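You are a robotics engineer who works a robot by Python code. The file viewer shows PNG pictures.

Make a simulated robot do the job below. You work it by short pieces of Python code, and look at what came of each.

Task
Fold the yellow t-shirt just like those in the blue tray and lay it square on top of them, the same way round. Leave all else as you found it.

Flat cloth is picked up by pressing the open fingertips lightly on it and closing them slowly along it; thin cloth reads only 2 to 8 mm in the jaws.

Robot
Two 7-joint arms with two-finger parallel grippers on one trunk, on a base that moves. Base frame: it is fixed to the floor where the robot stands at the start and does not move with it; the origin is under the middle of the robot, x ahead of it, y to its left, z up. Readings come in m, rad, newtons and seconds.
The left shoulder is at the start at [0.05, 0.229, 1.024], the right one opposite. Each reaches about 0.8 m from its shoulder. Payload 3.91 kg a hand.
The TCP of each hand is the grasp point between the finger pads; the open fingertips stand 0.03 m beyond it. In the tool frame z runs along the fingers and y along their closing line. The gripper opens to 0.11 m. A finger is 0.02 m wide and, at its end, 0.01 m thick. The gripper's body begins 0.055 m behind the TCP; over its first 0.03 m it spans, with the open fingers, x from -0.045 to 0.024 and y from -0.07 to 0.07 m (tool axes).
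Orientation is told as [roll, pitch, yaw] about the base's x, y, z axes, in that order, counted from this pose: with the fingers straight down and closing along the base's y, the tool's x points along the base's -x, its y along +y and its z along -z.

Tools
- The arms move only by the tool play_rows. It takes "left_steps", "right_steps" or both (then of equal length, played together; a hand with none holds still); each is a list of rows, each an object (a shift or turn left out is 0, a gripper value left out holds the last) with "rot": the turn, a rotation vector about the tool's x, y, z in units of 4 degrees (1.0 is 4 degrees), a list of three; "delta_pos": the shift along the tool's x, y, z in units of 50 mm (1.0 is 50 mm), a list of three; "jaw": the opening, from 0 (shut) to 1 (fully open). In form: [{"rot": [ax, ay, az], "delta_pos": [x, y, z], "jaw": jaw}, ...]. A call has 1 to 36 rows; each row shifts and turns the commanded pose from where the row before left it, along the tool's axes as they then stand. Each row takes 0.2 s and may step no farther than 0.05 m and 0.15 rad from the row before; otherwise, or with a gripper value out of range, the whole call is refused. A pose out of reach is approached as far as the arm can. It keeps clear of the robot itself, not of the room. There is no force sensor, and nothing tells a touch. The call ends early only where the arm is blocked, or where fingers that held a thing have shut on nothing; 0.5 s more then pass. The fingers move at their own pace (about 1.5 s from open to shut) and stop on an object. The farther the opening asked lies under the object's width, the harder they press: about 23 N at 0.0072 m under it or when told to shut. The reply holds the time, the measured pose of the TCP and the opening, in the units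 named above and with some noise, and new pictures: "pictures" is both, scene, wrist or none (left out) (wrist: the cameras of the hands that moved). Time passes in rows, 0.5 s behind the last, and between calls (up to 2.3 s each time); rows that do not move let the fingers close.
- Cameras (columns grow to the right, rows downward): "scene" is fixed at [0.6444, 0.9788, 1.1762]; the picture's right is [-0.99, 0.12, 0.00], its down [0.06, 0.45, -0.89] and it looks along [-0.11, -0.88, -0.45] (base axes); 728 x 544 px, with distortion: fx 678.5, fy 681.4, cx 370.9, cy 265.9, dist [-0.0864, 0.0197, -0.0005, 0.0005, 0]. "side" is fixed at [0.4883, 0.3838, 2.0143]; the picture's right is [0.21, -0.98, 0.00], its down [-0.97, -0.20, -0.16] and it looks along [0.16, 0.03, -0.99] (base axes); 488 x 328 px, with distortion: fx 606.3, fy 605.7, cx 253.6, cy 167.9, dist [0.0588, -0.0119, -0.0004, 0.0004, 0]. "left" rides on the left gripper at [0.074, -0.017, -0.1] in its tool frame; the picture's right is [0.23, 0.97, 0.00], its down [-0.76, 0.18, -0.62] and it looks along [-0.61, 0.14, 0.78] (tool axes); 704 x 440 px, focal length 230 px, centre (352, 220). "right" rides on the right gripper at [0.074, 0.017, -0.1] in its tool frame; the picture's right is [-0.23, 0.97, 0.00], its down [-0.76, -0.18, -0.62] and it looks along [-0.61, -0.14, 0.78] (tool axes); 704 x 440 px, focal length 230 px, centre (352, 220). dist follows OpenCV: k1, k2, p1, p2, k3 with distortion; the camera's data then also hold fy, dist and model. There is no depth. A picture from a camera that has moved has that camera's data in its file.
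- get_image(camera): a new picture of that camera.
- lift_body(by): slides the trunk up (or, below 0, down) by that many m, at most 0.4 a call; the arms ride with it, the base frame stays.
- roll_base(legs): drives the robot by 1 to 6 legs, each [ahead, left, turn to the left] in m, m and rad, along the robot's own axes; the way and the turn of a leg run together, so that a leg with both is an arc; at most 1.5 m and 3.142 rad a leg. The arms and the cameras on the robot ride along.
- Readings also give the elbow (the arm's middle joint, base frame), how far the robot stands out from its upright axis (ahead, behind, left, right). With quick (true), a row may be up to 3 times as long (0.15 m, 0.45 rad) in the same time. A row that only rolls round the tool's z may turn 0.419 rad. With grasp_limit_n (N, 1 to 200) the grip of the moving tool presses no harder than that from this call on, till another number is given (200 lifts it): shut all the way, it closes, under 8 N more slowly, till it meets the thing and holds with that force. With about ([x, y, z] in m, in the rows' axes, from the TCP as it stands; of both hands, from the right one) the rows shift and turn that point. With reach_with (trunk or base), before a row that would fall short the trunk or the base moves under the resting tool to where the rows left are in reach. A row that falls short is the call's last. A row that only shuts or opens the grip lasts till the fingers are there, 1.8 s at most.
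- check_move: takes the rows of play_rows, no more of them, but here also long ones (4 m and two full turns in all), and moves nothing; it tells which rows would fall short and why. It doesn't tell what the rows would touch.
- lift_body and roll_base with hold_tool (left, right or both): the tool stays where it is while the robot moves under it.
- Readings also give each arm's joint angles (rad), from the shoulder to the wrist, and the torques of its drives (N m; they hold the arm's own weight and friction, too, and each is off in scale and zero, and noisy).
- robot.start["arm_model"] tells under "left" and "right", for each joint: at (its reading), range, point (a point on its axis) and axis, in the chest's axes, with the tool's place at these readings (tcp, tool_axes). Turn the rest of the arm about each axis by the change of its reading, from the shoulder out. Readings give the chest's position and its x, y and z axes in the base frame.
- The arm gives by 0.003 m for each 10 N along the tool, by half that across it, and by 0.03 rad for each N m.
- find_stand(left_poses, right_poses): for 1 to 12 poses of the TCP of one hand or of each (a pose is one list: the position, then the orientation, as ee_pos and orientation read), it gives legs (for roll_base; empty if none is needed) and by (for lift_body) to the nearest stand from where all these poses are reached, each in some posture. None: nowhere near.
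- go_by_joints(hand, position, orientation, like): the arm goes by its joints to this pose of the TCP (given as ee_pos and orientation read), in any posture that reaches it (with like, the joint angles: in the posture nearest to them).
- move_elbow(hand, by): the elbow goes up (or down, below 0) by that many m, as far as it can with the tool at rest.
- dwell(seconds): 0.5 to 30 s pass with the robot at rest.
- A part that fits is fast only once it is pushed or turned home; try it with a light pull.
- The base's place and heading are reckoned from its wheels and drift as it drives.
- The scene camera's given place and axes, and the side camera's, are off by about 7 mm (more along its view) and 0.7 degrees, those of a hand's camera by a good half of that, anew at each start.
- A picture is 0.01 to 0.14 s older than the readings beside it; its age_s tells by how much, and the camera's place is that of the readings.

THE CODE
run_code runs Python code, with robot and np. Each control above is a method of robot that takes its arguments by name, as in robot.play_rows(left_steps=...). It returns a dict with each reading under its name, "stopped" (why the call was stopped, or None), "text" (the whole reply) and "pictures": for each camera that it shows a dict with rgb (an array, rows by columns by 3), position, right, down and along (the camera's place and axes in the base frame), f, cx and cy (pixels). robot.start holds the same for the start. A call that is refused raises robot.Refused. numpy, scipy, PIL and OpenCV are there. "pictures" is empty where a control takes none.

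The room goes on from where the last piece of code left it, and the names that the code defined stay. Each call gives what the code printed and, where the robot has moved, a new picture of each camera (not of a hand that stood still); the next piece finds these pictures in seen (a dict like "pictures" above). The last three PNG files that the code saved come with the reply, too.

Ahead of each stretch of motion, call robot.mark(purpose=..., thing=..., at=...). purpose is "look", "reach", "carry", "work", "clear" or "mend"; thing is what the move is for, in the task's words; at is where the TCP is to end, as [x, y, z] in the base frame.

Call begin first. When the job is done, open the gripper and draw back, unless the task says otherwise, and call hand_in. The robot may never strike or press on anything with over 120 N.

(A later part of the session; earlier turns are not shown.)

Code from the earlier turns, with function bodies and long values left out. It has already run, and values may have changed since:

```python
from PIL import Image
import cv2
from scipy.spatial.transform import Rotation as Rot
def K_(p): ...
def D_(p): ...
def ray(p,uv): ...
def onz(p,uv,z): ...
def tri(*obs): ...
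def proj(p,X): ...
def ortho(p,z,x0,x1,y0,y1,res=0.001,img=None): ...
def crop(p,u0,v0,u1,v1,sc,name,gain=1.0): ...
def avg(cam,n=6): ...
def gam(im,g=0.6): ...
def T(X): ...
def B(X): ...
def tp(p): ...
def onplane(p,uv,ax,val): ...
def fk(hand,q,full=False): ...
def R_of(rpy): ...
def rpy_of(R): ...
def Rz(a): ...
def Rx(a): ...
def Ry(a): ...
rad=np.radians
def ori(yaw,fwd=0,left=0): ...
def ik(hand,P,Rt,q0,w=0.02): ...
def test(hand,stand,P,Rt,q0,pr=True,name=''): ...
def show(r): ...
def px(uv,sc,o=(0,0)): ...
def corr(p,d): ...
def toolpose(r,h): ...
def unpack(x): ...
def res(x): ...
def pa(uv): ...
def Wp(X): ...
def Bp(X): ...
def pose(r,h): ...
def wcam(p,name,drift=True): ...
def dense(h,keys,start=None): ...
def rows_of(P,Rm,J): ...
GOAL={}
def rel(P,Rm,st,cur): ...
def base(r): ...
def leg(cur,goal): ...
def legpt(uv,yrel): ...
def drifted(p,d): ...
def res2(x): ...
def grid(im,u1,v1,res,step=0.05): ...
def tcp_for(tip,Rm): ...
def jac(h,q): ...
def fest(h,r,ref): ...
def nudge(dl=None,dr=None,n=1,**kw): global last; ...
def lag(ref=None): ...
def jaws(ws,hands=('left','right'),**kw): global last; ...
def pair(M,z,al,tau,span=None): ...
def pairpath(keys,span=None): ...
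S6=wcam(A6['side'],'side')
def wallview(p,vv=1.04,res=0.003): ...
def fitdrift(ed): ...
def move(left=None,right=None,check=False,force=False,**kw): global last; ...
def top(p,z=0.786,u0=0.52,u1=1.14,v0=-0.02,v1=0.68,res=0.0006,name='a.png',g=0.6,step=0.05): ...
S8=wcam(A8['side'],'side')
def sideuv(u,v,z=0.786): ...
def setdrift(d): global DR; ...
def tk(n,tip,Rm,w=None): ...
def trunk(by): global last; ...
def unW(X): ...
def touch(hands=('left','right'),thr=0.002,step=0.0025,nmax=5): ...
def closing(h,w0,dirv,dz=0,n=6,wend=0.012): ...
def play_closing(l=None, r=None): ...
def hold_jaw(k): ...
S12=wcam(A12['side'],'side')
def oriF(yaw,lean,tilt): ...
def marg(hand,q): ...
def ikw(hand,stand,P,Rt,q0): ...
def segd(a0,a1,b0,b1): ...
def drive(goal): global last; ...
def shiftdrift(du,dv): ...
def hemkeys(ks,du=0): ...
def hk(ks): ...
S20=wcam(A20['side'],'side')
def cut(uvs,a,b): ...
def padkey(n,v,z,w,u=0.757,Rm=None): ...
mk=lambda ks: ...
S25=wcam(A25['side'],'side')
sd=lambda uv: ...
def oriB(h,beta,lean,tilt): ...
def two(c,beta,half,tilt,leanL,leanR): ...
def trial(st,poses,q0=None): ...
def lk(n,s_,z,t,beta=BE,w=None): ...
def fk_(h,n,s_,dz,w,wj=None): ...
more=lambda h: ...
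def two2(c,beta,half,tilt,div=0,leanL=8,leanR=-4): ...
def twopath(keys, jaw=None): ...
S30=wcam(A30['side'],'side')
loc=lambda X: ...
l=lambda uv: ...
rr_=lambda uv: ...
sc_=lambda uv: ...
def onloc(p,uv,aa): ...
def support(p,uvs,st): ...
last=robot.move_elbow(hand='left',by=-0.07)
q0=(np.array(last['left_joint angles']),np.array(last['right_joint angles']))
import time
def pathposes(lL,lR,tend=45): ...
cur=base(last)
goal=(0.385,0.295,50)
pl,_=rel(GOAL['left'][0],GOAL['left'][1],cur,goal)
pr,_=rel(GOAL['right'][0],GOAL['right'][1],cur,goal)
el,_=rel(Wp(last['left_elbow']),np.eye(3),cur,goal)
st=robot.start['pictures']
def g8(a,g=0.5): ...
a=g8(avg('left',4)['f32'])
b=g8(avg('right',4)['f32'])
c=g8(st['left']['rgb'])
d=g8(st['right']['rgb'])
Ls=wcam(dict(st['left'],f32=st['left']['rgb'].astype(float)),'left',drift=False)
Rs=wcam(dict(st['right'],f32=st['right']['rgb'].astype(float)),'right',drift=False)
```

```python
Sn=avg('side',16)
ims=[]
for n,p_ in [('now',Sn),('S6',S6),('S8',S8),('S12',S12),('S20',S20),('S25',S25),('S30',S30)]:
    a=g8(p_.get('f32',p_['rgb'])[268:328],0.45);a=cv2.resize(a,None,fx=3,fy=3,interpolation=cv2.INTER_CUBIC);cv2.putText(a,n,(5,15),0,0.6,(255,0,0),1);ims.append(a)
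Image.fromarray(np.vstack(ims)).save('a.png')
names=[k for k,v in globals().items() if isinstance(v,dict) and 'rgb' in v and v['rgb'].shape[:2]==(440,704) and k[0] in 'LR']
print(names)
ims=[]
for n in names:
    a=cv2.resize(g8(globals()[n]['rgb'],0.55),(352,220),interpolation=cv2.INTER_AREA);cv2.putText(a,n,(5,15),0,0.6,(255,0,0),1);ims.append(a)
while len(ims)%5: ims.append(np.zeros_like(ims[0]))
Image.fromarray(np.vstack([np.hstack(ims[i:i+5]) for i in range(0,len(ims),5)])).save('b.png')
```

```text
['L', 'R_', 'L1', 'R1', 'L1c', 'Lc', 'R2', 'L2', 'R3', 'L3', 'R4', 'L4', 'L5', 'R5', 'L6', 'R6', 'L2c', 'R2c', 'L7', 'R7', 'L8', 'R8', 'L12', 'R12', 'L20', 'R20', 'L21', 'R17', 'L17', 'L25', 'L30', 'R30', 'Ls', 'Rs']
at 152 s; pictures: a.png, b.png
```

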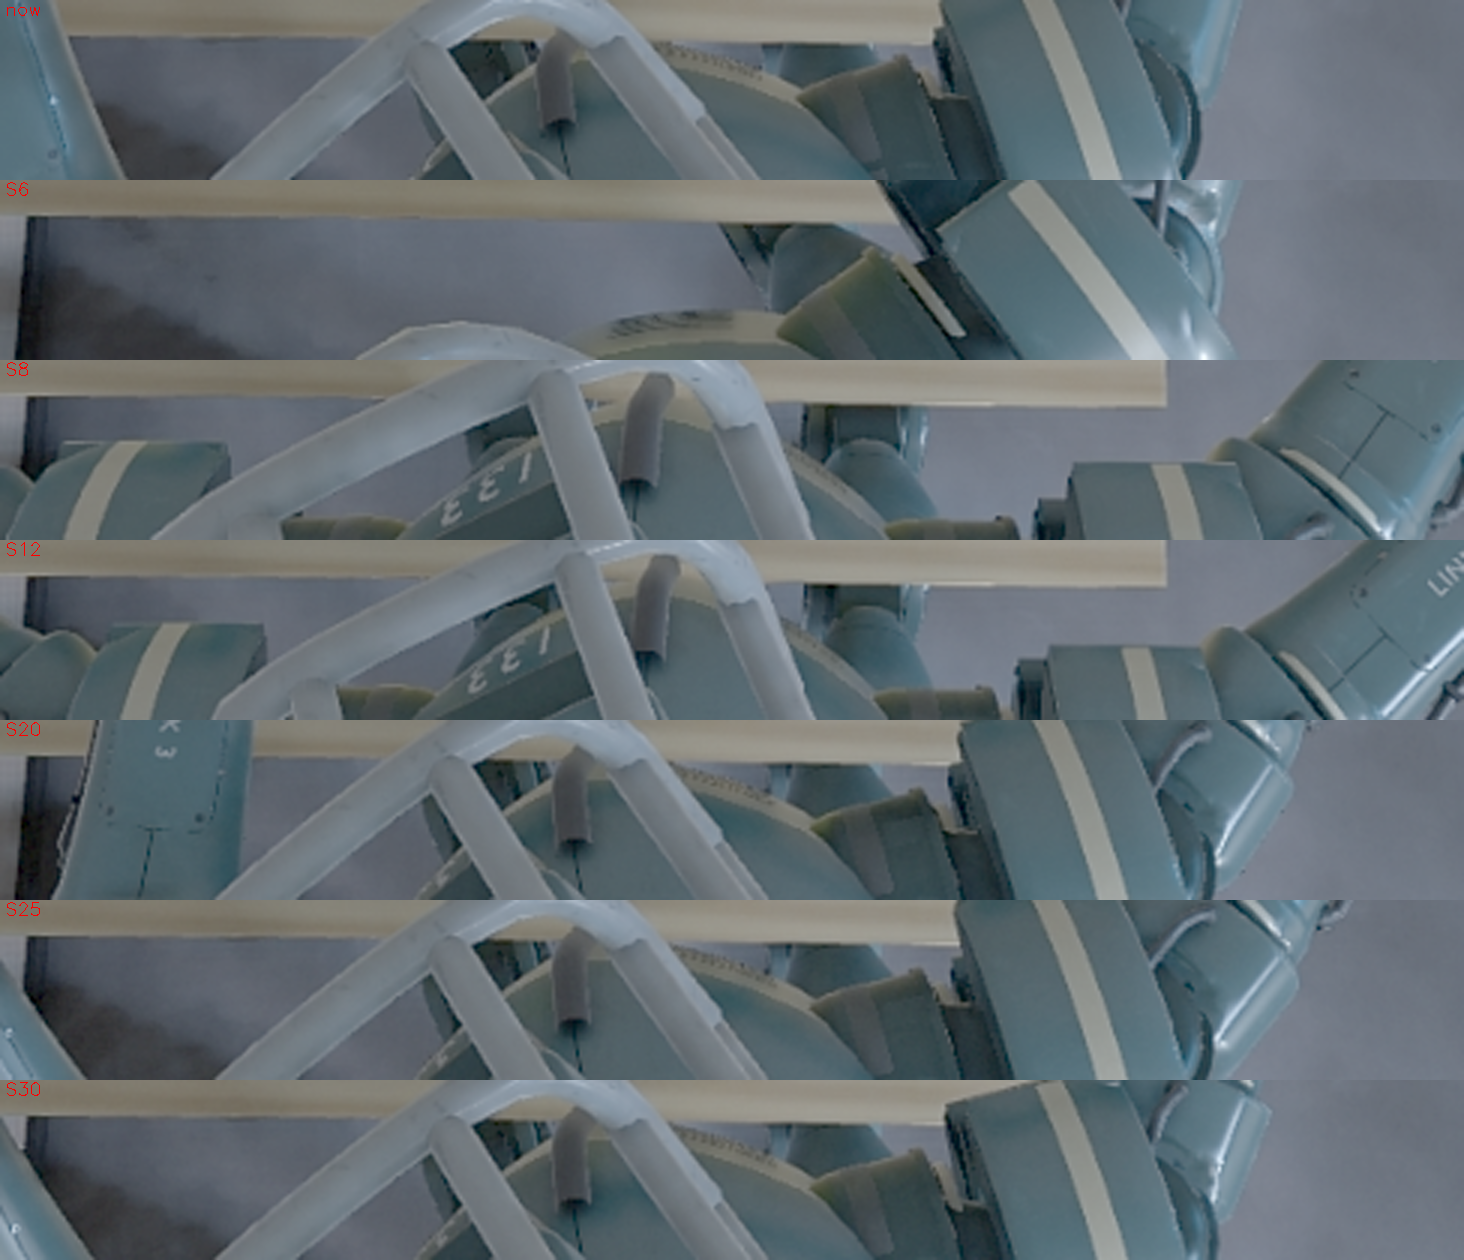

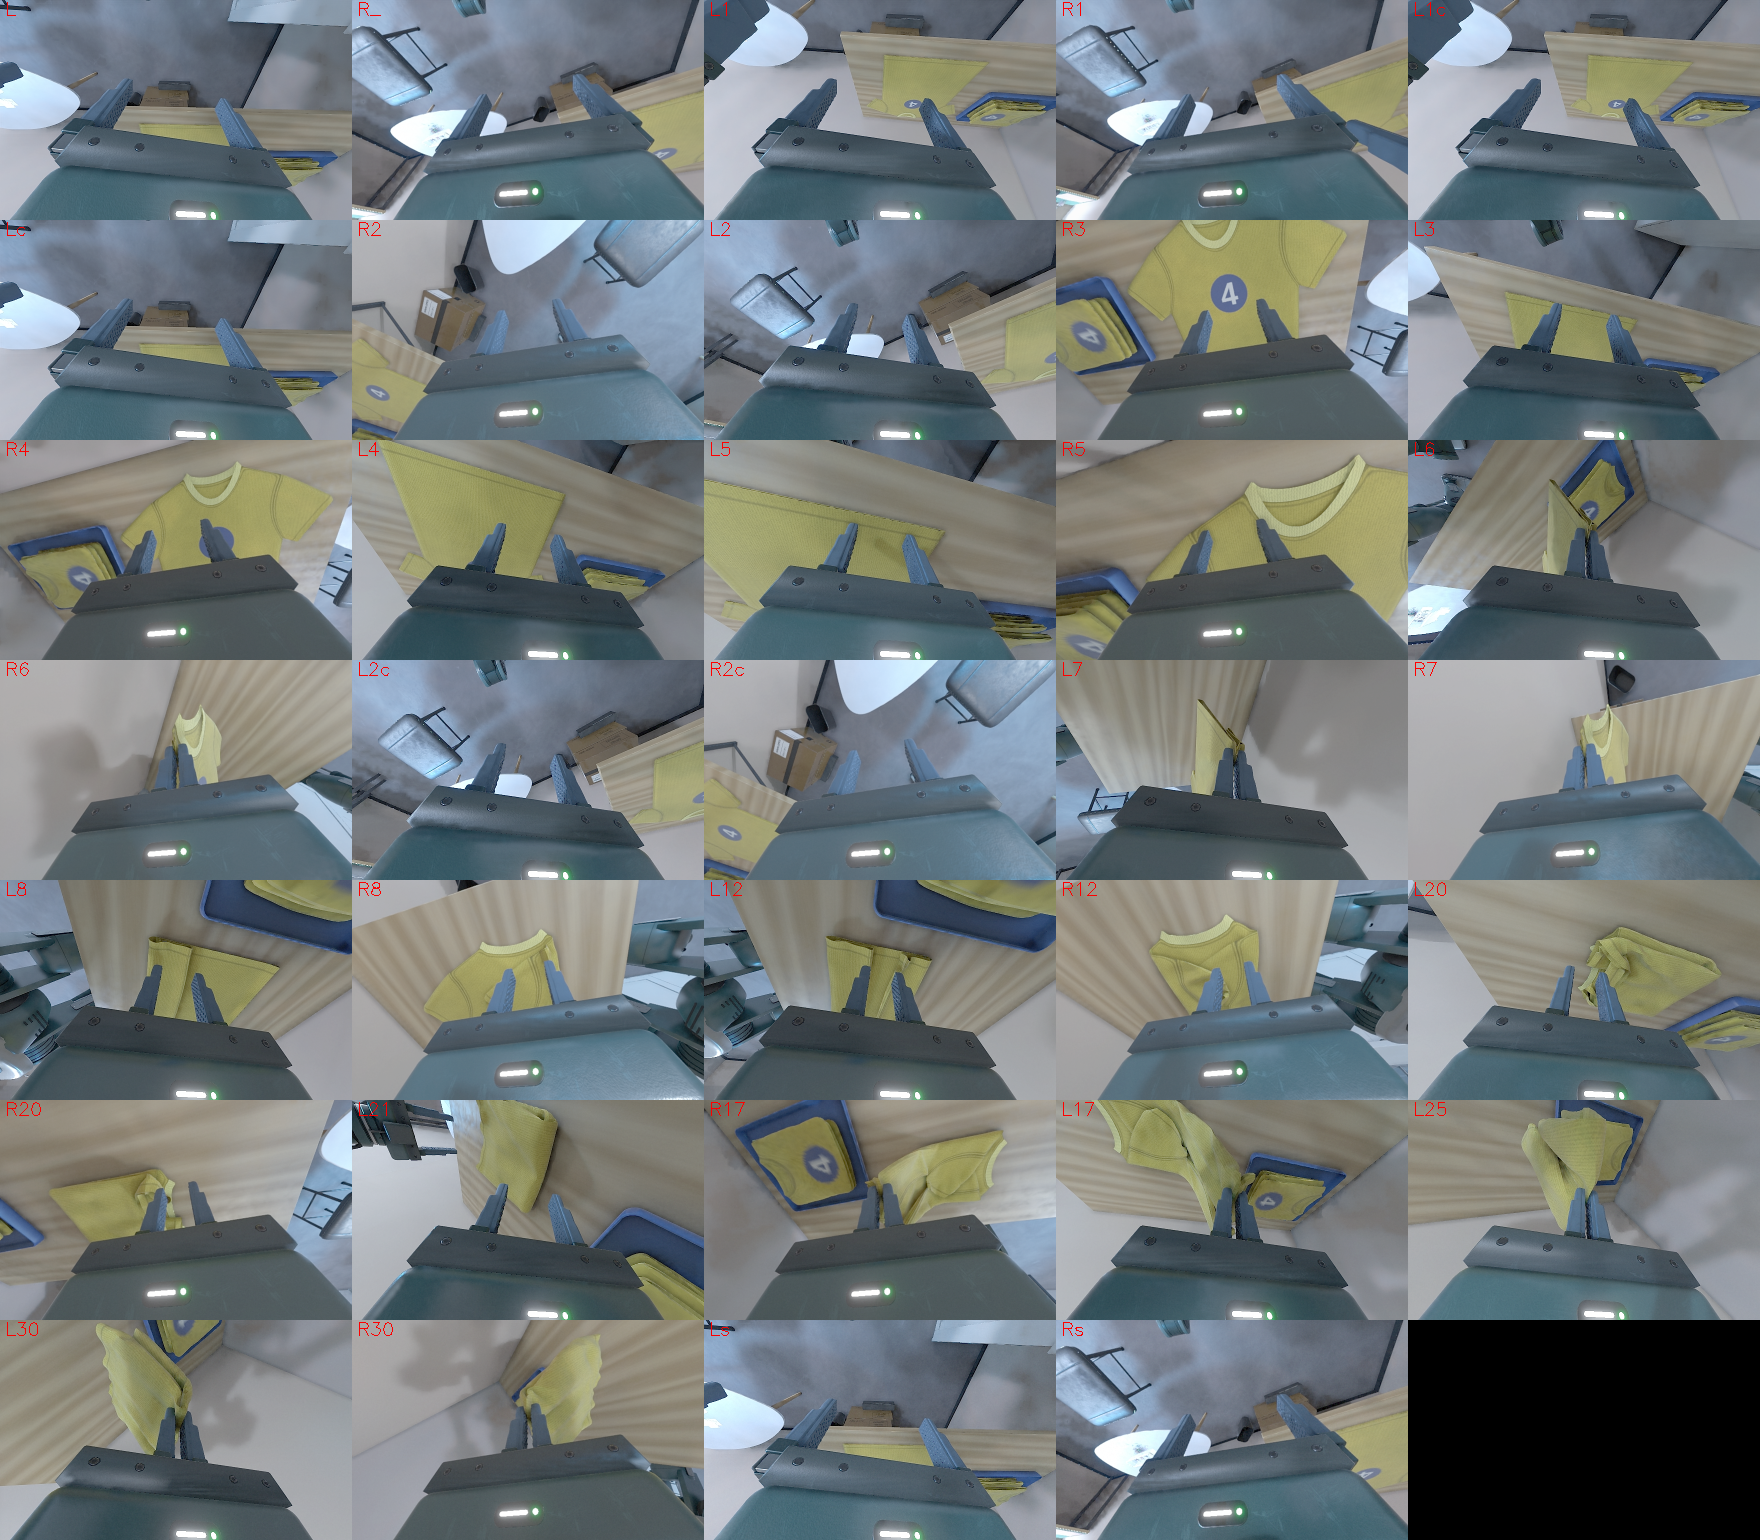

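```python
for k in ('r3','r4','r5','r6','r7','r8','r9','r11','r12','r13','r14','r31'):
    r_=globals()[k];print(k,r_['stands out'],np.round(r_['robot x, y, heading'],3),round(r_['chest position'][2],3))
def sqgap(u,v,psi,a=0.3,b=0.3):
    M=Rz(rad(psi))[:2,:2];C=np.array([[a,b],[a,-b],[-a,-b],[-a,b]])@M.T+[u,v]
    E=np.vstack([C[i]+np.linspace(0,1,200)[:,None]*(C[(i+1)%4]-C[i]) for i in range(4)])
    def sd(E,lo,hi):
        d=np.maximum(lo-E,E-hi);return (np.linalg.norm(np.maximum(d,0),axis=1)+np.minimum(d.max(1),0)).min()
    return sd(E,np.array([0.775,0.11]),np.array([1.1,0.41])),sd(E,np.array([-0.5,0.645]),np.array([0.30,1.1]))
for s in [(0.378,0.317,17.6),(0.347,0.28,36.7),(0.345,0.265,42),(0.345,0.24,46),(0.345,0.215,52),(0.345,0.215,60)]: print(s,np.round(sqgap(*s),3))
def maxv(st,leanR,tilt,beta=91,z=1.07):
    qR=q0[1].copy();best=None
    for v in np.arange(0.70,0.96,0.01):
        P=two2((0.871,v,z),beta,0.0645,tilt,0,16,leanR)[1]
        qR,e,_=ikw('right',st,*P,qR)
        if e>0.001 or qR[3]<0.35: break
        best=v
    return best
for s in [(0.347,0.285,36.7),(0.345,0.265,42),(0.345,0.24,46),(0.345,0.215,52),(0.345,0.215,60),(0.345,0.30,50)]:
    print(s,[(l,t,None if (m:=maxv(s+(1.11,),l,t)) is None else round(m,2)) for l in (0,10,20,30) for t in (75,90)])
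```

```text
r3 [0.64, 0.3, 0.3, 0.47] [0.197 0.233 0.782] 1.144
r4 [0.64, 0.3, 0.3, 0.47] [0.286 0.344 0.808] 1.144
r5 [0.68, 0.3, 0.3, 0.43] [0.287 0.344 0.808] 1.143
r6 [0.54, 0.3, 0.46, 0.52] [0.287 0.344 0.808] 1.204
r7 [0.54, 0.3, 0.46, 0.52] [0.316 0.381 0.194] 1.204
r8 [0.4, 0.3, 0.56, 0.5] [0.316 0.381 0.194] 1.204
r9 [0.65, 0.3, 0.48, 0.36] [0.316 0.381 0.194] 1.133
r11 [0.45, 0.3, 0.56, 0.45] [0.316 0.381 0.194] 1.133
r12 [0.44, 0.3, 0.56, 0.53] [0.316 0.381 0.194] 1.134
r13 [0.43, 0.3, 0.51, 0.4] [0.316 0.381 0.194] 1.135
r14 [0.59, 0.3, 0.51, 0.3] [0.313 0.383 0.437] 1.14
r31 [0.67, 0.3, 0.3, 0.47] [0.315 0.387 0.477] 1.134
(0.378, 0.317, 17.6) [0.02  0.036]
(0.347, 0.28, 36.7) [0.008 0.021]
(0.345, 0.265, 42) [0.006 0.013]
(0.345, 0.24, 46) [0.006 0.014]
(0.345, 0.215, 52) [0.009 0.009]
(0.345, 0.215, 60) [0.02 0.02]
(0.347, 0.285, 36.7) [(0, 75, np.float64(0.78)), (0, 90, np.float64(0.79)), (10, 75, np.float64(0.81)), (10, 90, np.float64(0.82)), (20, 75, np.float64(0.83)), (20, 90, np.float64(0.84)), (30, 75, np.float64(0.84)), (30, 90, np.float64(0.84))]
(0.345, 0.265, 42) [(0, 75, np.float64(0.79)), (0, 90, np.float64(0.79)), (10, 75, np.float64(0.82)), (10, 90, np.float64(0.82)), (20, 75, np.float64(0.83)), (20, 90, np.float64(0.84)), (30, 75, np.float64(0.84)), (30, 90, np.float64(0.85))]
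(0.345, 0.24, 46) [(0, 75, np.float64(0.79)), (0, 90, np.float64(0.79)), (10, 75, np.float64(0.81)), (10, 90, np.float64(0.82)), (20, 75, np.float64(0.83)), (20, 90, np.float64(0.83)), (30, 75, np.float64(0.83)), (30, 90, np.float64(0.84))]
(0.345, 0.215, 52) [(0, 75, np.float64(0.79)), (0, 90, np.float64(0.8)), (10, 75, np.float64(0.82)), (10, 90, np.float64(0.82)), (20, 75, np.float64(0.83)), (20, 90, np.float64(0.84)), (30, 75, np.float64(0.84)), (30, 90, np.float64(0.84))]
(0.345, 0.215, 60) [(0, 75, np.float64(0.83)), (0, 90, np.float64(0.84)), (10, 75, np.float64(0.86)), (10, 90, np.float64(0.86)), (20, 75, np.float64(0.87)), (20, 90, np.float64(0.88)), (30, 75, np.float64(0.87)), (30, 90, np.float64(0.88))]
(0.345, 0.3, 50) [(0, 75, np.float64(0.87)), (0, 90, np.float64(0.87)), (10, 75, np.float64(0.89)), (10, 90, np.float64(0.9)), (20, 75, np.float64(0.91)), (20, 90, np.float64(0.91)), (30, 75, np.float64(0.91)), (30, 90, np.float64(0.92))]
at 152 s; pictures: none, as the robot has not moved
```

```python
for k in ('r3','r4','r5','r6','r7','r8','r9','r11','r12','r13','r14','r31'):
    r_=globals()[k];e=Rz(-0.198)@np.array(r_['left_elbow']);print(k,r_['time_s'],e.round(3),np.round(r_['left_joint angles'],2))
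def crop(n,x0,y0,x1,y1,s): 
    p_=globals()[n];a=g8(p_.get('f32',p_['rgb'])[y0:y1,x0:x1],0.55);a=cv2.resize(a,None,fx=s,fy=s,interpolation=cv2.INTER_CUBIC);cv2.putText(a,n,(5,15),0,0.6,(255,0,0),1);return a
Image.fromarray(np.vstack([np.hstack([crop('R6',504,200,704,440,2.5),crop('R7',504,200,704,440,2.5),crop('R30',504,200,704,440,2.5)]),np.hstack([crop('R8',504,150,704,390,2.5),crop('R12',504,150,704,390,2.5),crop('R17',504,200,704,440,2.5)])])).save('a.png')
Image.fromarray(np.vstack([crop('L3',354,0,704,220,3),crop('L',354,0,704,220,3)])).save('b.png')
```

```text
r3 13.1 [0.404 0.594 1.158] [ 1.62  0.12 -1.56  1.92  1.62 -1.58  1.2 ]
r4 14.7 [0.502 0.688 1.158] [ 1.62  0.12 -1.56  1.92  1.62 -1.58  1.2 ]
r5 16.6 [0.502 0.681 1.082] [ 1.39  0.1  -1.83  1.9   1.3  -1.37  1.21]
r6 33.4 [0.363 0.778 1.289] [ 1.89  0.64 -1.43  1.73  1.54 -1.68 -0.49]
r7 37.2 [0.698 0.701 1.241] [ 1.68  0.59 -1.14  1.73  1.38 -1.87 -0.52]
r8 48.6 [0.572 0.813 1.137] [ 1.11  1.12 -1.44  2.21  1.24 -1.46 -0.49]
r9 55.5 [0.675 0.729 1.072] [ 1.31  0.7  -1.38  1.44  1.37 -1.57 -0.88]
r11 64.0 [0.554 0.816 1.045] [ 0.92  1.13 -1.48  2.25  0.39 -1.14 -0.22]
r12 68.3 [0.589 0.808 1.086] [ 1.25  1.08 -1.35  2.1   1.41 -1.59 -0.59]
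r13 73.3 [0.638 0.764 1.055] [ 1.17  0.85 -1.29  2.28  1.18 -1.62  1.07]
r14 76.7 [0.519 0.812 1.058] [ 1.16  0.85 -1.3   2.27  1.16 -1.61  1.07]
r31 149.7 [0.652 0.639 1.222] [ 1.87  0.09 -1.78  1.64  0.74 -1.92  0.42]
at 152 s; pictures: a.png, b.png
```

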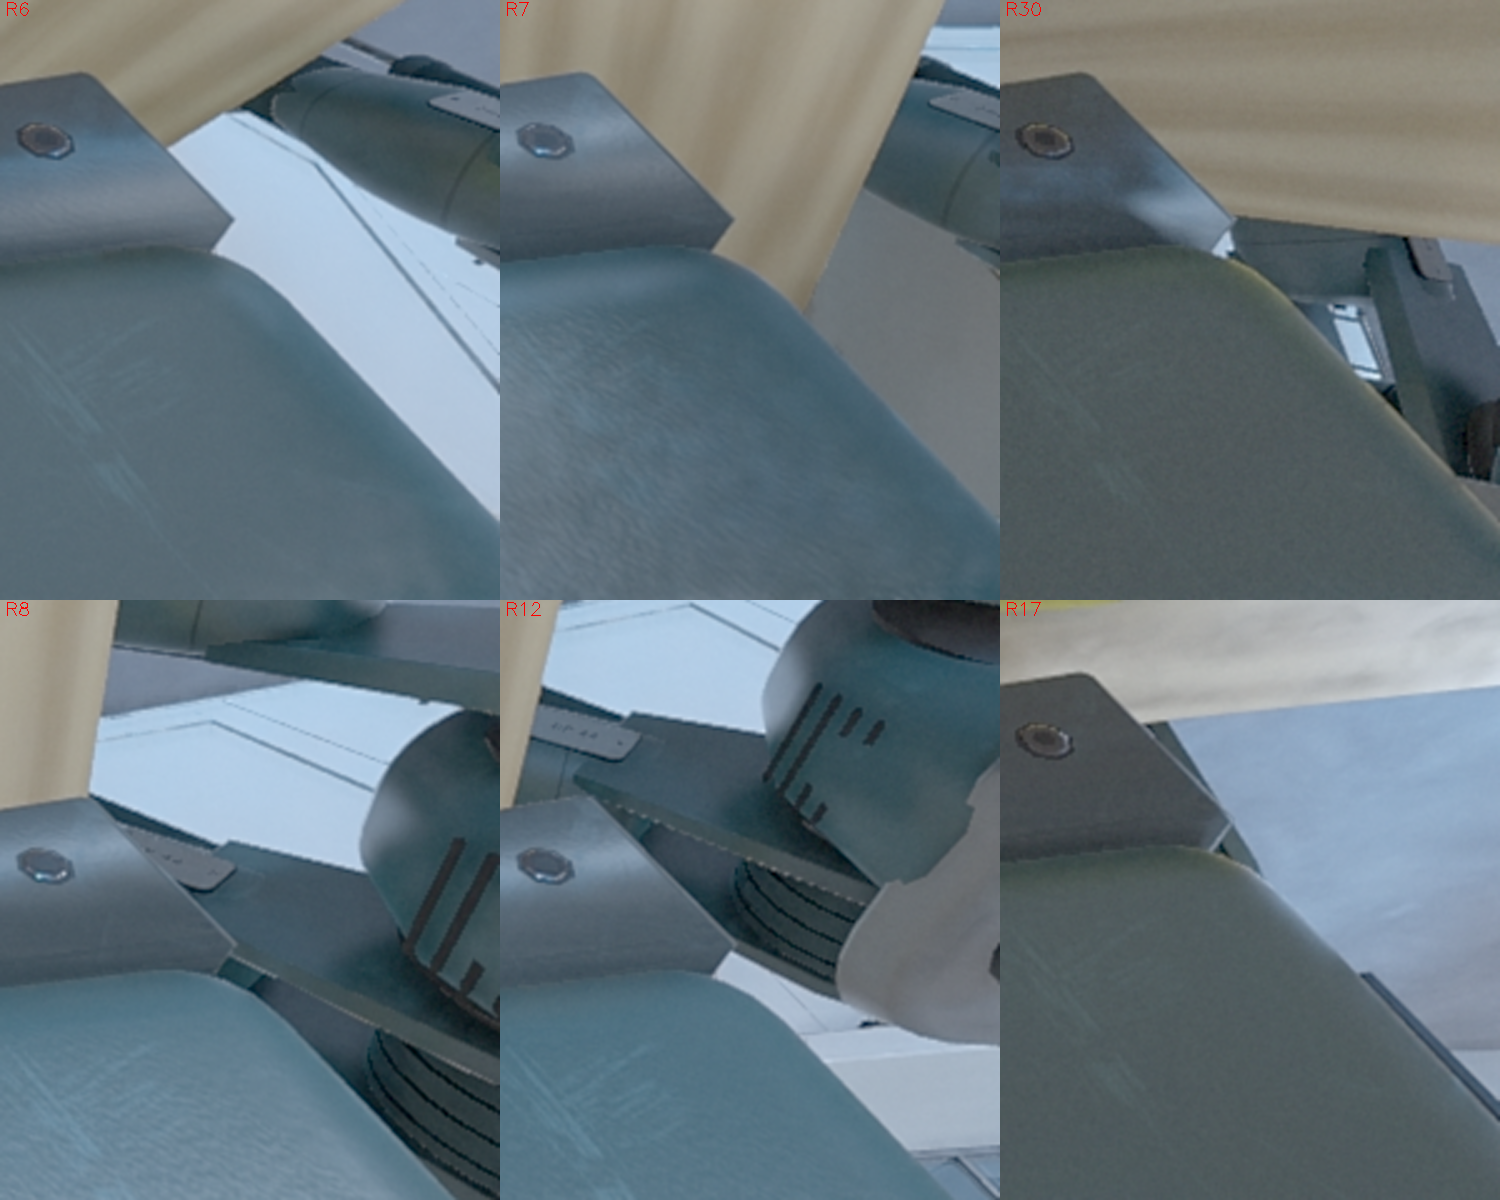

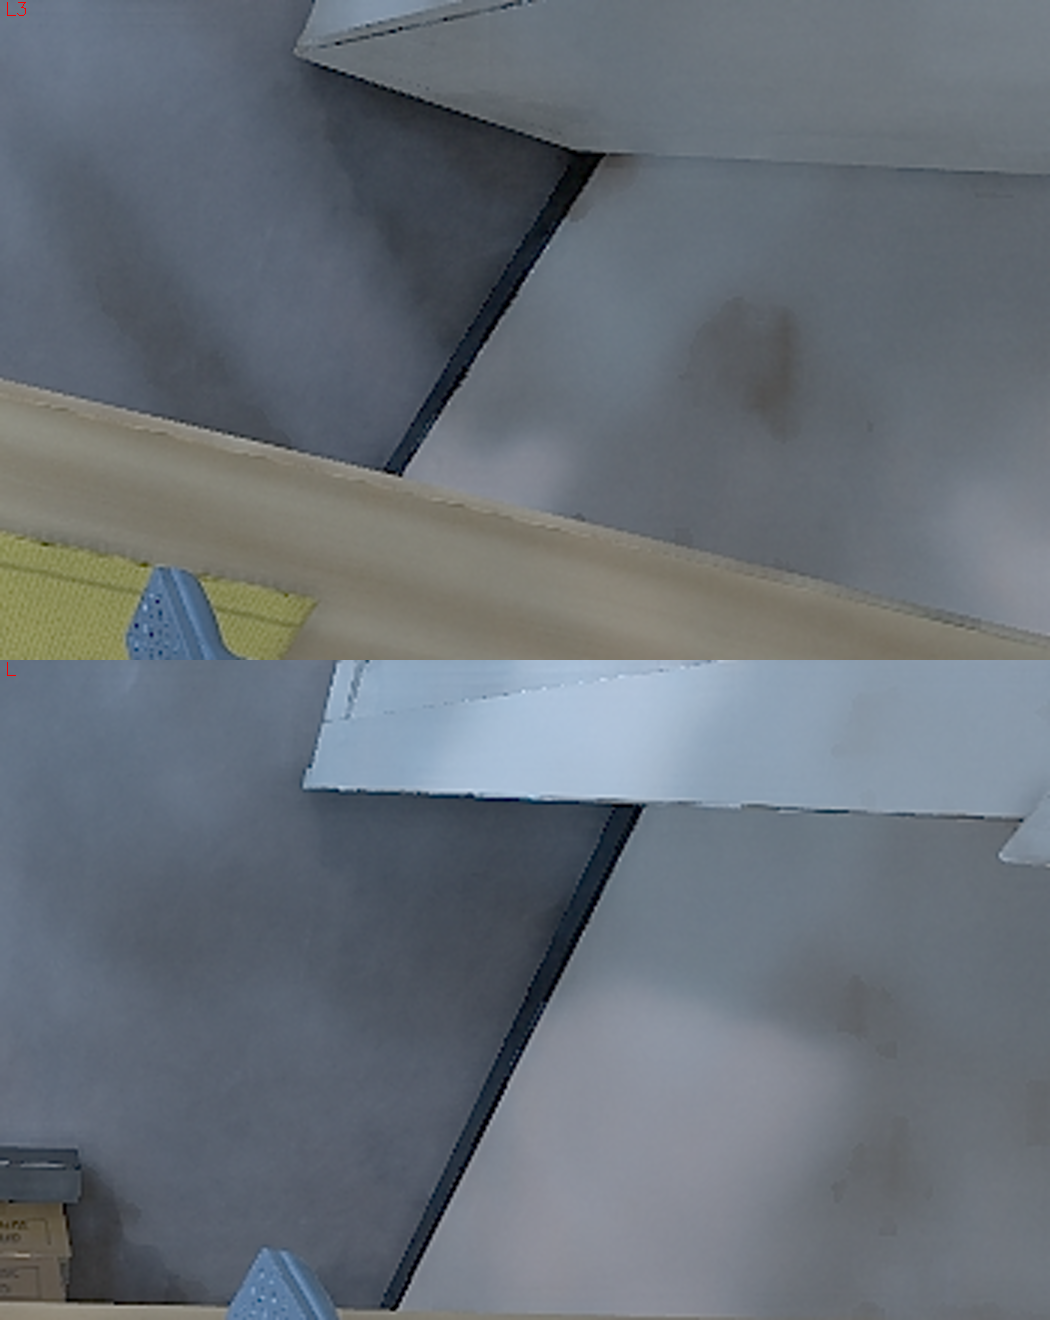

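```python
def drives(goals,**kw):
    global last
    cur=base(last);legs=[]
    for g in goals: legs.append(leg(cur,g));cur=g
    last=robot.roll_base(legs=legs,**kw);print('base',np.round(base(last),3),last['stopped'])
    if not kw:
        for h in GOAL: GOAL[h]=pose(last,h)
cur=base(last);goal=(0.34,0.305,50)
pl,_=rel(GOAL['left'][0],GOAL['left'][1],cur,goal)
robot.mark(purpose='carry',thing='yellow t-shirt',at=Bp(pl).tolist())
drives([(0.34,0.307,22),goal])
print(last['text'])
print(GOAL['left'][0],GOAL['right'][0],Wp(last['left_elbow']))
```

```text
base [ 0.34   0.305 42.544] stopped in leg 2: the robot was blocked (the scanner: something stands in the base's way); the commanded pose is now the measured one
time_s: 158.1
left_ee_pos: [0.5846, 0.8185, 1.1074]
left_orientation: [1.232, -0.064, -0.098]
left_gripper_width: 0.0083
left_joint angles: [1.873, 0.086, -1.778, 1.637, 0.74, -1.925, 0.421]
left_joint torques: [19.86, 1.68, 5.6, -1.58, -0.87, -0.46, 0.19]
left_elbow: [0.3049, 0.786, 1.2219]
right_ee_pos: [0.7194, 0.8298, 1.1055]
right_orientation: [-1.223, -0.009, -3.039]
right_gripper_width: 0.007
right_joint angles: [1.358, 0.632, -1.145, 1.571, 1.218, -0.651, -1.386]
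right_joint torques: [15.66, 0.22, 7.33, 1.19, -0.34, 0.83, -0.12]
right_elbow: [0.7811, 0.3669, 1.0869]
trunk travel left (down, up): [-0.354, 0.149]
robot x, y, heading: [0.2795, 0.3683, 0.916]
stands out: [0.67, 0.3, 0.3, 0.47]
chest position: [0.2793, 0.3668, 1.134]
chest axes: [[0.6113, 0.7914, -0.0001], [-0.7914, 0.6113, 0.0], [0.0001, 0.0001, 1.0]]
stopped in leg 2: the robot was blocked (the scanner: something stands in the base's way); the commanded pose is now the measured one
[0.7178 0.6961 1.1074] [0.8525 0.684  1.1055] [0.4367 0.7124 1.2219]
at 158 s; pictures: scene, right, left, side
```

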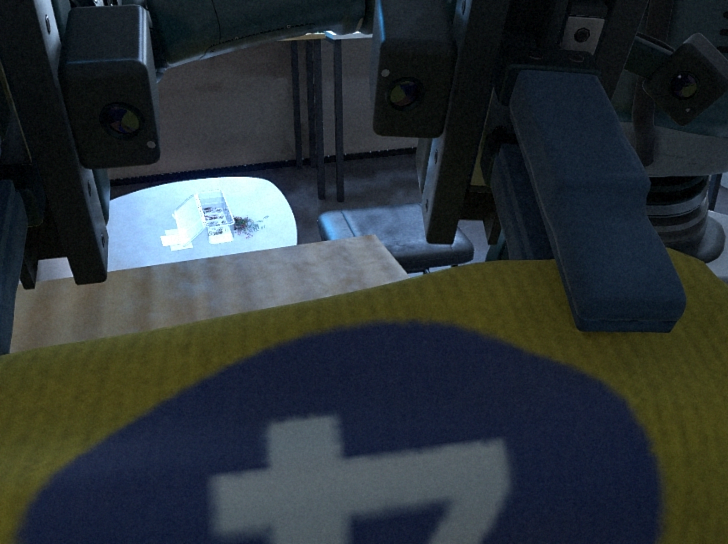

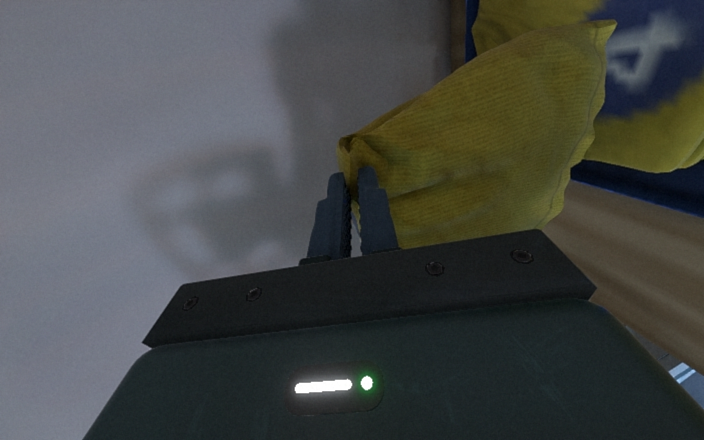

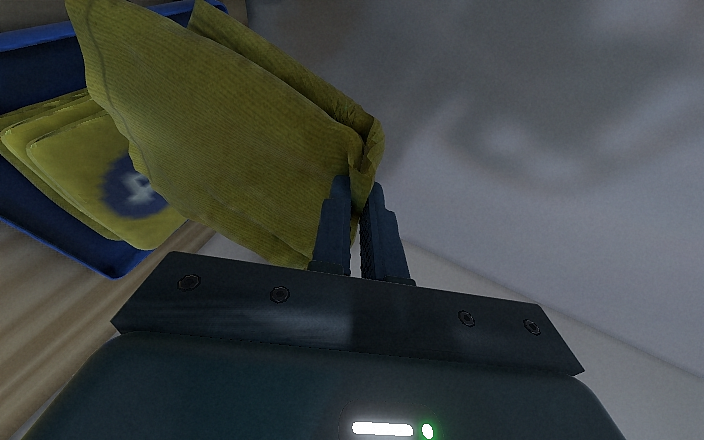

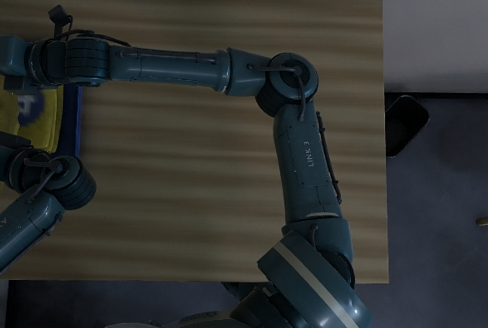

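```python
L32=wcam(avg('left',8),'left');R32=wcam(avg('right',8),'right');S32=wcam(avg('side',8),'side');C32=wcam(avg('scene',6),'scene');r32=last
print(L32['position'],R32['position'],C32['position'])
def ov(p,z,u0=0.70,u1=1.05,v0=0.58,v1=1.0,res=0.0007,g=0.6,step=0.02):
    return grid(gam(ortho(p,z,u0,u1,v0,v1,res,img=p['f32'].astype(np.float32)),g),u1,v1,res,0.05)
S0=wcam(dict(st['side'],f32=st['side']['rgb'].astype(float)),'side')
Image.fromarray(np.hstack([ov(S0,0.838),ov(L32,0.838),ov(R32,0.838)])).save('a.png')
Image.fromarray(np.hstack([ov(S0,0.805),ov(L32,0.805),ov(R32,0.805)])).save('b.png')
Image.fromarray(cv2.resize(np.vstack([g8(L32['f32'][:300,:420],0.6),g8(R32['f32'][:300,284:],0.6)]),None,fx=2.5,fy=2.5,interpolation=cv2.INTER_CUBIC)).save('c.png')
```

```text
[0.6214 0.6239 1.1164] [0.9167 0.5812 1.1248] [0.8125 0.8159 1.1692]
at 158 s; pictures: a.png, b.png, c.png
```

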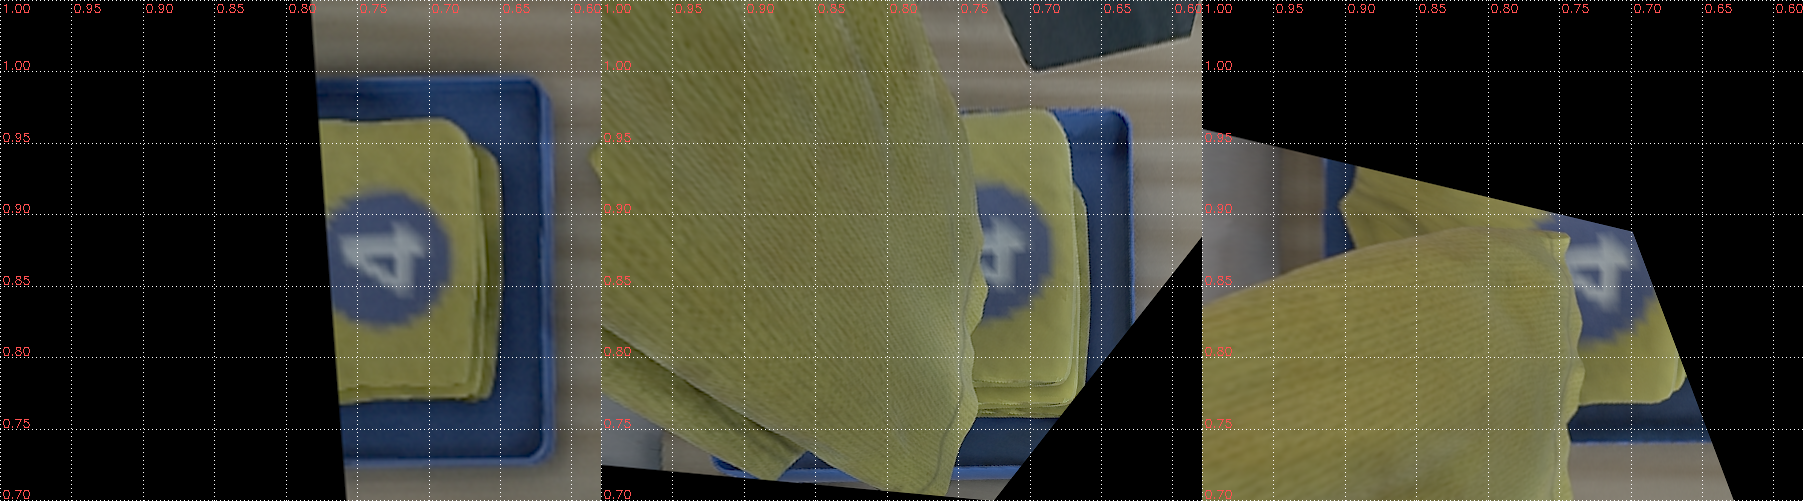

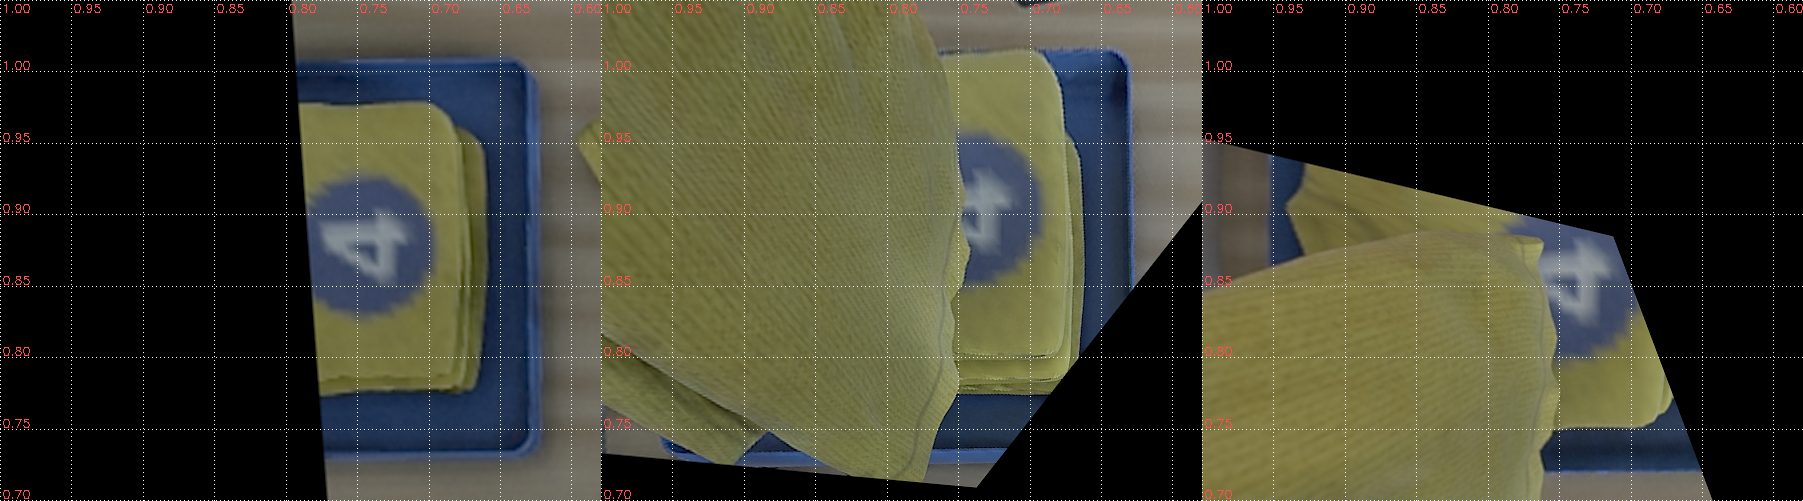

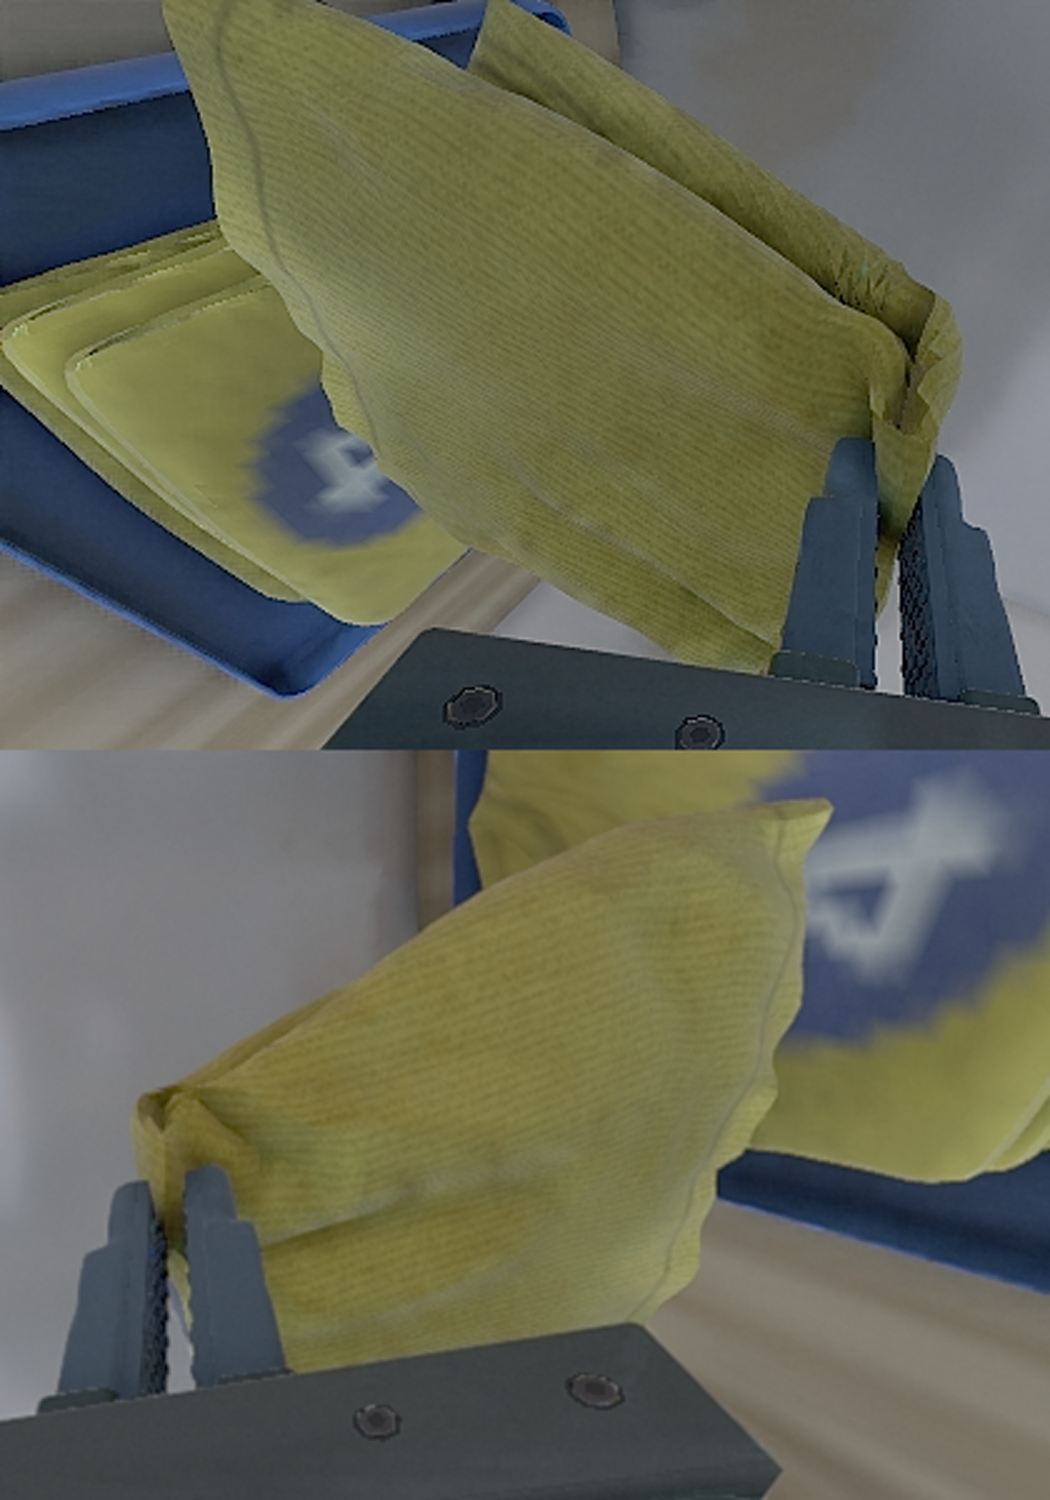

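```python
q0=(np.array(last['left_joint angles']),np.array(last['right_joint angles']))
stn=tuple(base(last))+(1.134,)
def tipof(h): return GOAL[h][0]+0.03*GOAL[h][1][:,2]
print(tipof('left'),tipof('right'))
from scipy.optimize import least_squares
def fitpair():
    def f(x):
        (a,Ra),(b,Rb)=two2(x[:3],*x[3:6],0,*x[6:8])
        return np.r_[a-GOAL['left'][0],b-GOAL['right'][0],0.1*Rot.from_matrix(Ra@GOAL['left'][1].T).as_rotvec(),0.1*Rot.from_matrix(Rb@GOAL['right'][1].T).as_rotvec()]
    s=least_squares(f,[0.8,0.72,1.1,85,0.0645,70,11,-1],x_scale=[.01,.01,.01,1,.01,1,1,1]);return s.x,np.abs(s.fun).max()
print(fitpair())
def maxv2(st,leanR,tilt,beta=91,z=1.08,q4=0.5):
    qR=q0[1].copy();best=None
    for v in np.arange(0.74,0.96,0.005):
        P=two2((0.869,v,z),beta,0.0645,tilt,0,16,leanR)[1]
        qR,e,_=ikw('right',st,*P,qR)
        if e>0.001 or qR[3]<q4: break
        best=v
    return best
for b in (91,86):
  for t in (70,85,100):
    print(b,t,[(l,round(maxv2(stn,l,t,b),3)) for l in (0,8,14,20)])
for s in trial(stn,[two2((0.869,0.84,1.09),89,0.0645,80,0,16,10),two2((0.869,0.81,1.0),91,0.0645,72,0,14,6),two2((0.869,0.74,0.92),91,0.0645,60,0,11,0),two2((0.869,0.68,0.86),91,0.0645,50,0,11,-1),two2((0.869,0.68,0.86),91,0.0645,60,0,11,-1),two2((0.869,0.68,0.86),91,0.0645,70,0,11,-1)],q0): print(s)
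```

```text
[0.726  0.7232 1.0974] [0.8544 0.7121 1.0953]
(array([ 0.7902,  0.7177,  1.0976, 84.9843,  0.0645, 70.1623, 11.1499,
       -1.0732]), np.float64(0.00027511140337756743))
91 70 [(0, np.float64(0.815)), (8, np.float64(0.84)), (14, np.float64(0.855)), (20, np.float64(0.865))]
91 85 [(0, np.float64(0.825)), (8, np.float64(0.85)), (14, np.float64(0.865)), (20, np.float64(0.875))]
91 100 [(0, np.float64(0.815)), (8, np.float64(0.84)), (14, np.float64(0.855)), (20, np.float64(0.865))]
86 70 [(0, np.float64(0.835)), (8, np.float64(0.855)), (14, np.float64(0.865)), (20, np.float64(0.875))]
86 85 [(0, np.float64(0.85)), (8, np.float64(0.87)), (14, np.float64(0.88)), (20, np.float64(0.885))]
86 100 [(0, np.float64(0.84)), (8, np.float64(0.86)), (14, np.float64(0.87)), (20, np.float64(0.875))]
0.000/0.000 m0.42/0.57 q4 1.15/0.76 d0.14 elL [0.45 0.71 1.19]
0.000/0.000 m0.33/0.61 q4 1.06/0.76 d0.14 elL [0.48 0.69 1.14]
0.000/0.000 m0.22/0.72 q4 0.99/0.91 d0.15 elL [0.49 0.66 1.1 ]
0.000/0.000 m0.15/0.81 q4 0.95/1.03 d0.16 elL [0.5  0.63 1.07]
0.000/0.000 m0.08/0.62 q4 0.88/1.06 d0.15 elL [0.5  0.61 1.06]
0.000/0.000 m0.01/0.34 q4 0.76/1.05 d0.15 elL [0.51 0.59 1.04]
at 158 s; pictures: none, as the robot has not moved
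```

```python
def simchain(rows,tau=0.09,damp=1.0,Lb=0.022,mu=0.6,L=0.225,N=10,T=None,rec=False):
    # rows: array (n+1,3): v,z,tilt of the tips, one per 0.2 s; returns end position, 2D strip with clamp
    rows=np.array(rows,float);dt=0.001;ds=L/N;g=9.81;T=T or 0.2*(len(rows)-1)+0.6
    a=rows[0].copy();b=a.copy()
    def clamp(s): d=np.array([np.sin(rad(s[2])),-np.cos(rad(s[2]))]);return s[:2]-ds*d,s[:2]
    X=np.zeros((N+2,2));X[0],X[1]=clamp(a);X[2:]=X[1]+np.outer(np.arange(1,N+1),[0.0005,-ds]);V=np.zeros_like(X)
    kb=g*Lb**3/ds**4;out=[];w=np.ones(N+2);w[:2]=0
    for t in np.arange(-0.8,T,dt):
        tt=np.floor(max(t,0)/0.1)*0.1;aim=np.array([np.interp(tt/0.2,np.arange(len(rows)),rows[:,k]) for k in range(3)])
        a+=(aim-a)*dt/tau;b+=(a-b)*dt/tau
        D2=X[:-2]-2*X[1:-1]+X[2:];F=np.zeros_like(X);F[:-2]-=kb*D2;F[1:-1]+=2*kb*D2;F[2:]-=kb*D2;F[:,1]-=g
        V+=dt*(F-(damp if t>0 else 12)*V);Y=X+dt*V;Y[0],Y[1]=clamp(b)
        for it in range(6):
            for par in (1,2):
                i=np.arange(par,N+1,2);d=Y[i+1]-Y[i];l=np.linalg.norm(d,axis=1);c=((l-ds)/l/(w[i]+w[i+1]))[:,None]*d;Y[i]+=w[i,None]*c;Y[i+1]-=w[i+1,None]*c
        gz=np.interp(Y[:,0],[0.9,0.925],[0.841,0.80]);pen=np.maximum(gz-Y[:,1],0)*w;Y[:,1]+=pen
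        dx=Y[:,0]-X[:,0];Y[:,0]-=np.clip(dx,-mu*pen,mu*pen)
        V=(Y-X)/dt;X=Y
        if t>=0 and abs(t/0.05-round(t/0.05))<1e-6: out.append(X.copy())
    return np.array(out)
tail=[(0.852,1.038,80),(0.828,1.0,76),(0.797,0.968,71),(0.765,0.94,66)]
A=[(0.718,1.098,70),(0.735,1.095,73),(0.75,1.092,76),(0.76,1.088,79),(0.81,1.085,81),(0.86,1.085,82)]+tail
Bq=[(0.718,1.098,70),(0.718,1.095,73),(0.718,1.092,76),(0.718,1.088,79),(0.79,1.085,81),(0.86,1.085,82)]+tail
Cp=[(0.718,1.098,70),(0.76,1.095,73),(0.76,1.092,76),(0.76,1.088,79),(0.81,1.085,81),(0.86,1.085,82)]+tail
t0=time.time()
for nm,R in (('A',A),('quick',Bq),('pump',Cp)):
    res=[]
    for tau,damp in ((0.05,0.5),(0.10,0.5),(0.10,3.0)):
        o=simchain(R,tau,damp);k=np.argmax(o[:,-1,1]<0.8425);res.append('max %.3f land %.3f@%.2f end %.3f minz_before %.3f'%(o[:,-1,0].max(),o[k,-1,0],k*0.05,o[-1,-1,0],o[:21,-1,1].min()))
    print(nm,'rest',o[0,-1].round(3));[print('   ',r_) for r_ in res]
print(time.time()-t0)
```

```text
A rest [0.72  0.873]
    max 0.927 land 0.887@1.25 end 0.908 minz_before 0.862
    max 0.880 land 0.873@1.30 end 0.878 minz_before 0.862
    max 0.856 land 0.851@1.30 end 0.851 minz_before 0.863
quick rest [0.72  0.873]
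    max 0.965 land 0.958@1.40 end 0.907 minz_before 0.863
    max 0.935 land 0.933@1.40 end 0.913 minz_before 0.864
    max 0.858 land 0.851@1.30 end 0.852 minz_before 0.864
pump rest [0.72  0.873]
    max 0.950 land 0.904@1.25 end 0.913 minz_before 0.862
    max 0.888 land 0.876@1.30 end 0.874 minz_before 0.863
    max 0.853 land 0.847@1.30 end 0.850 minz_before 0.863
9.218928575515747
at 158 s; pictures: none, as the robot has not moved
```

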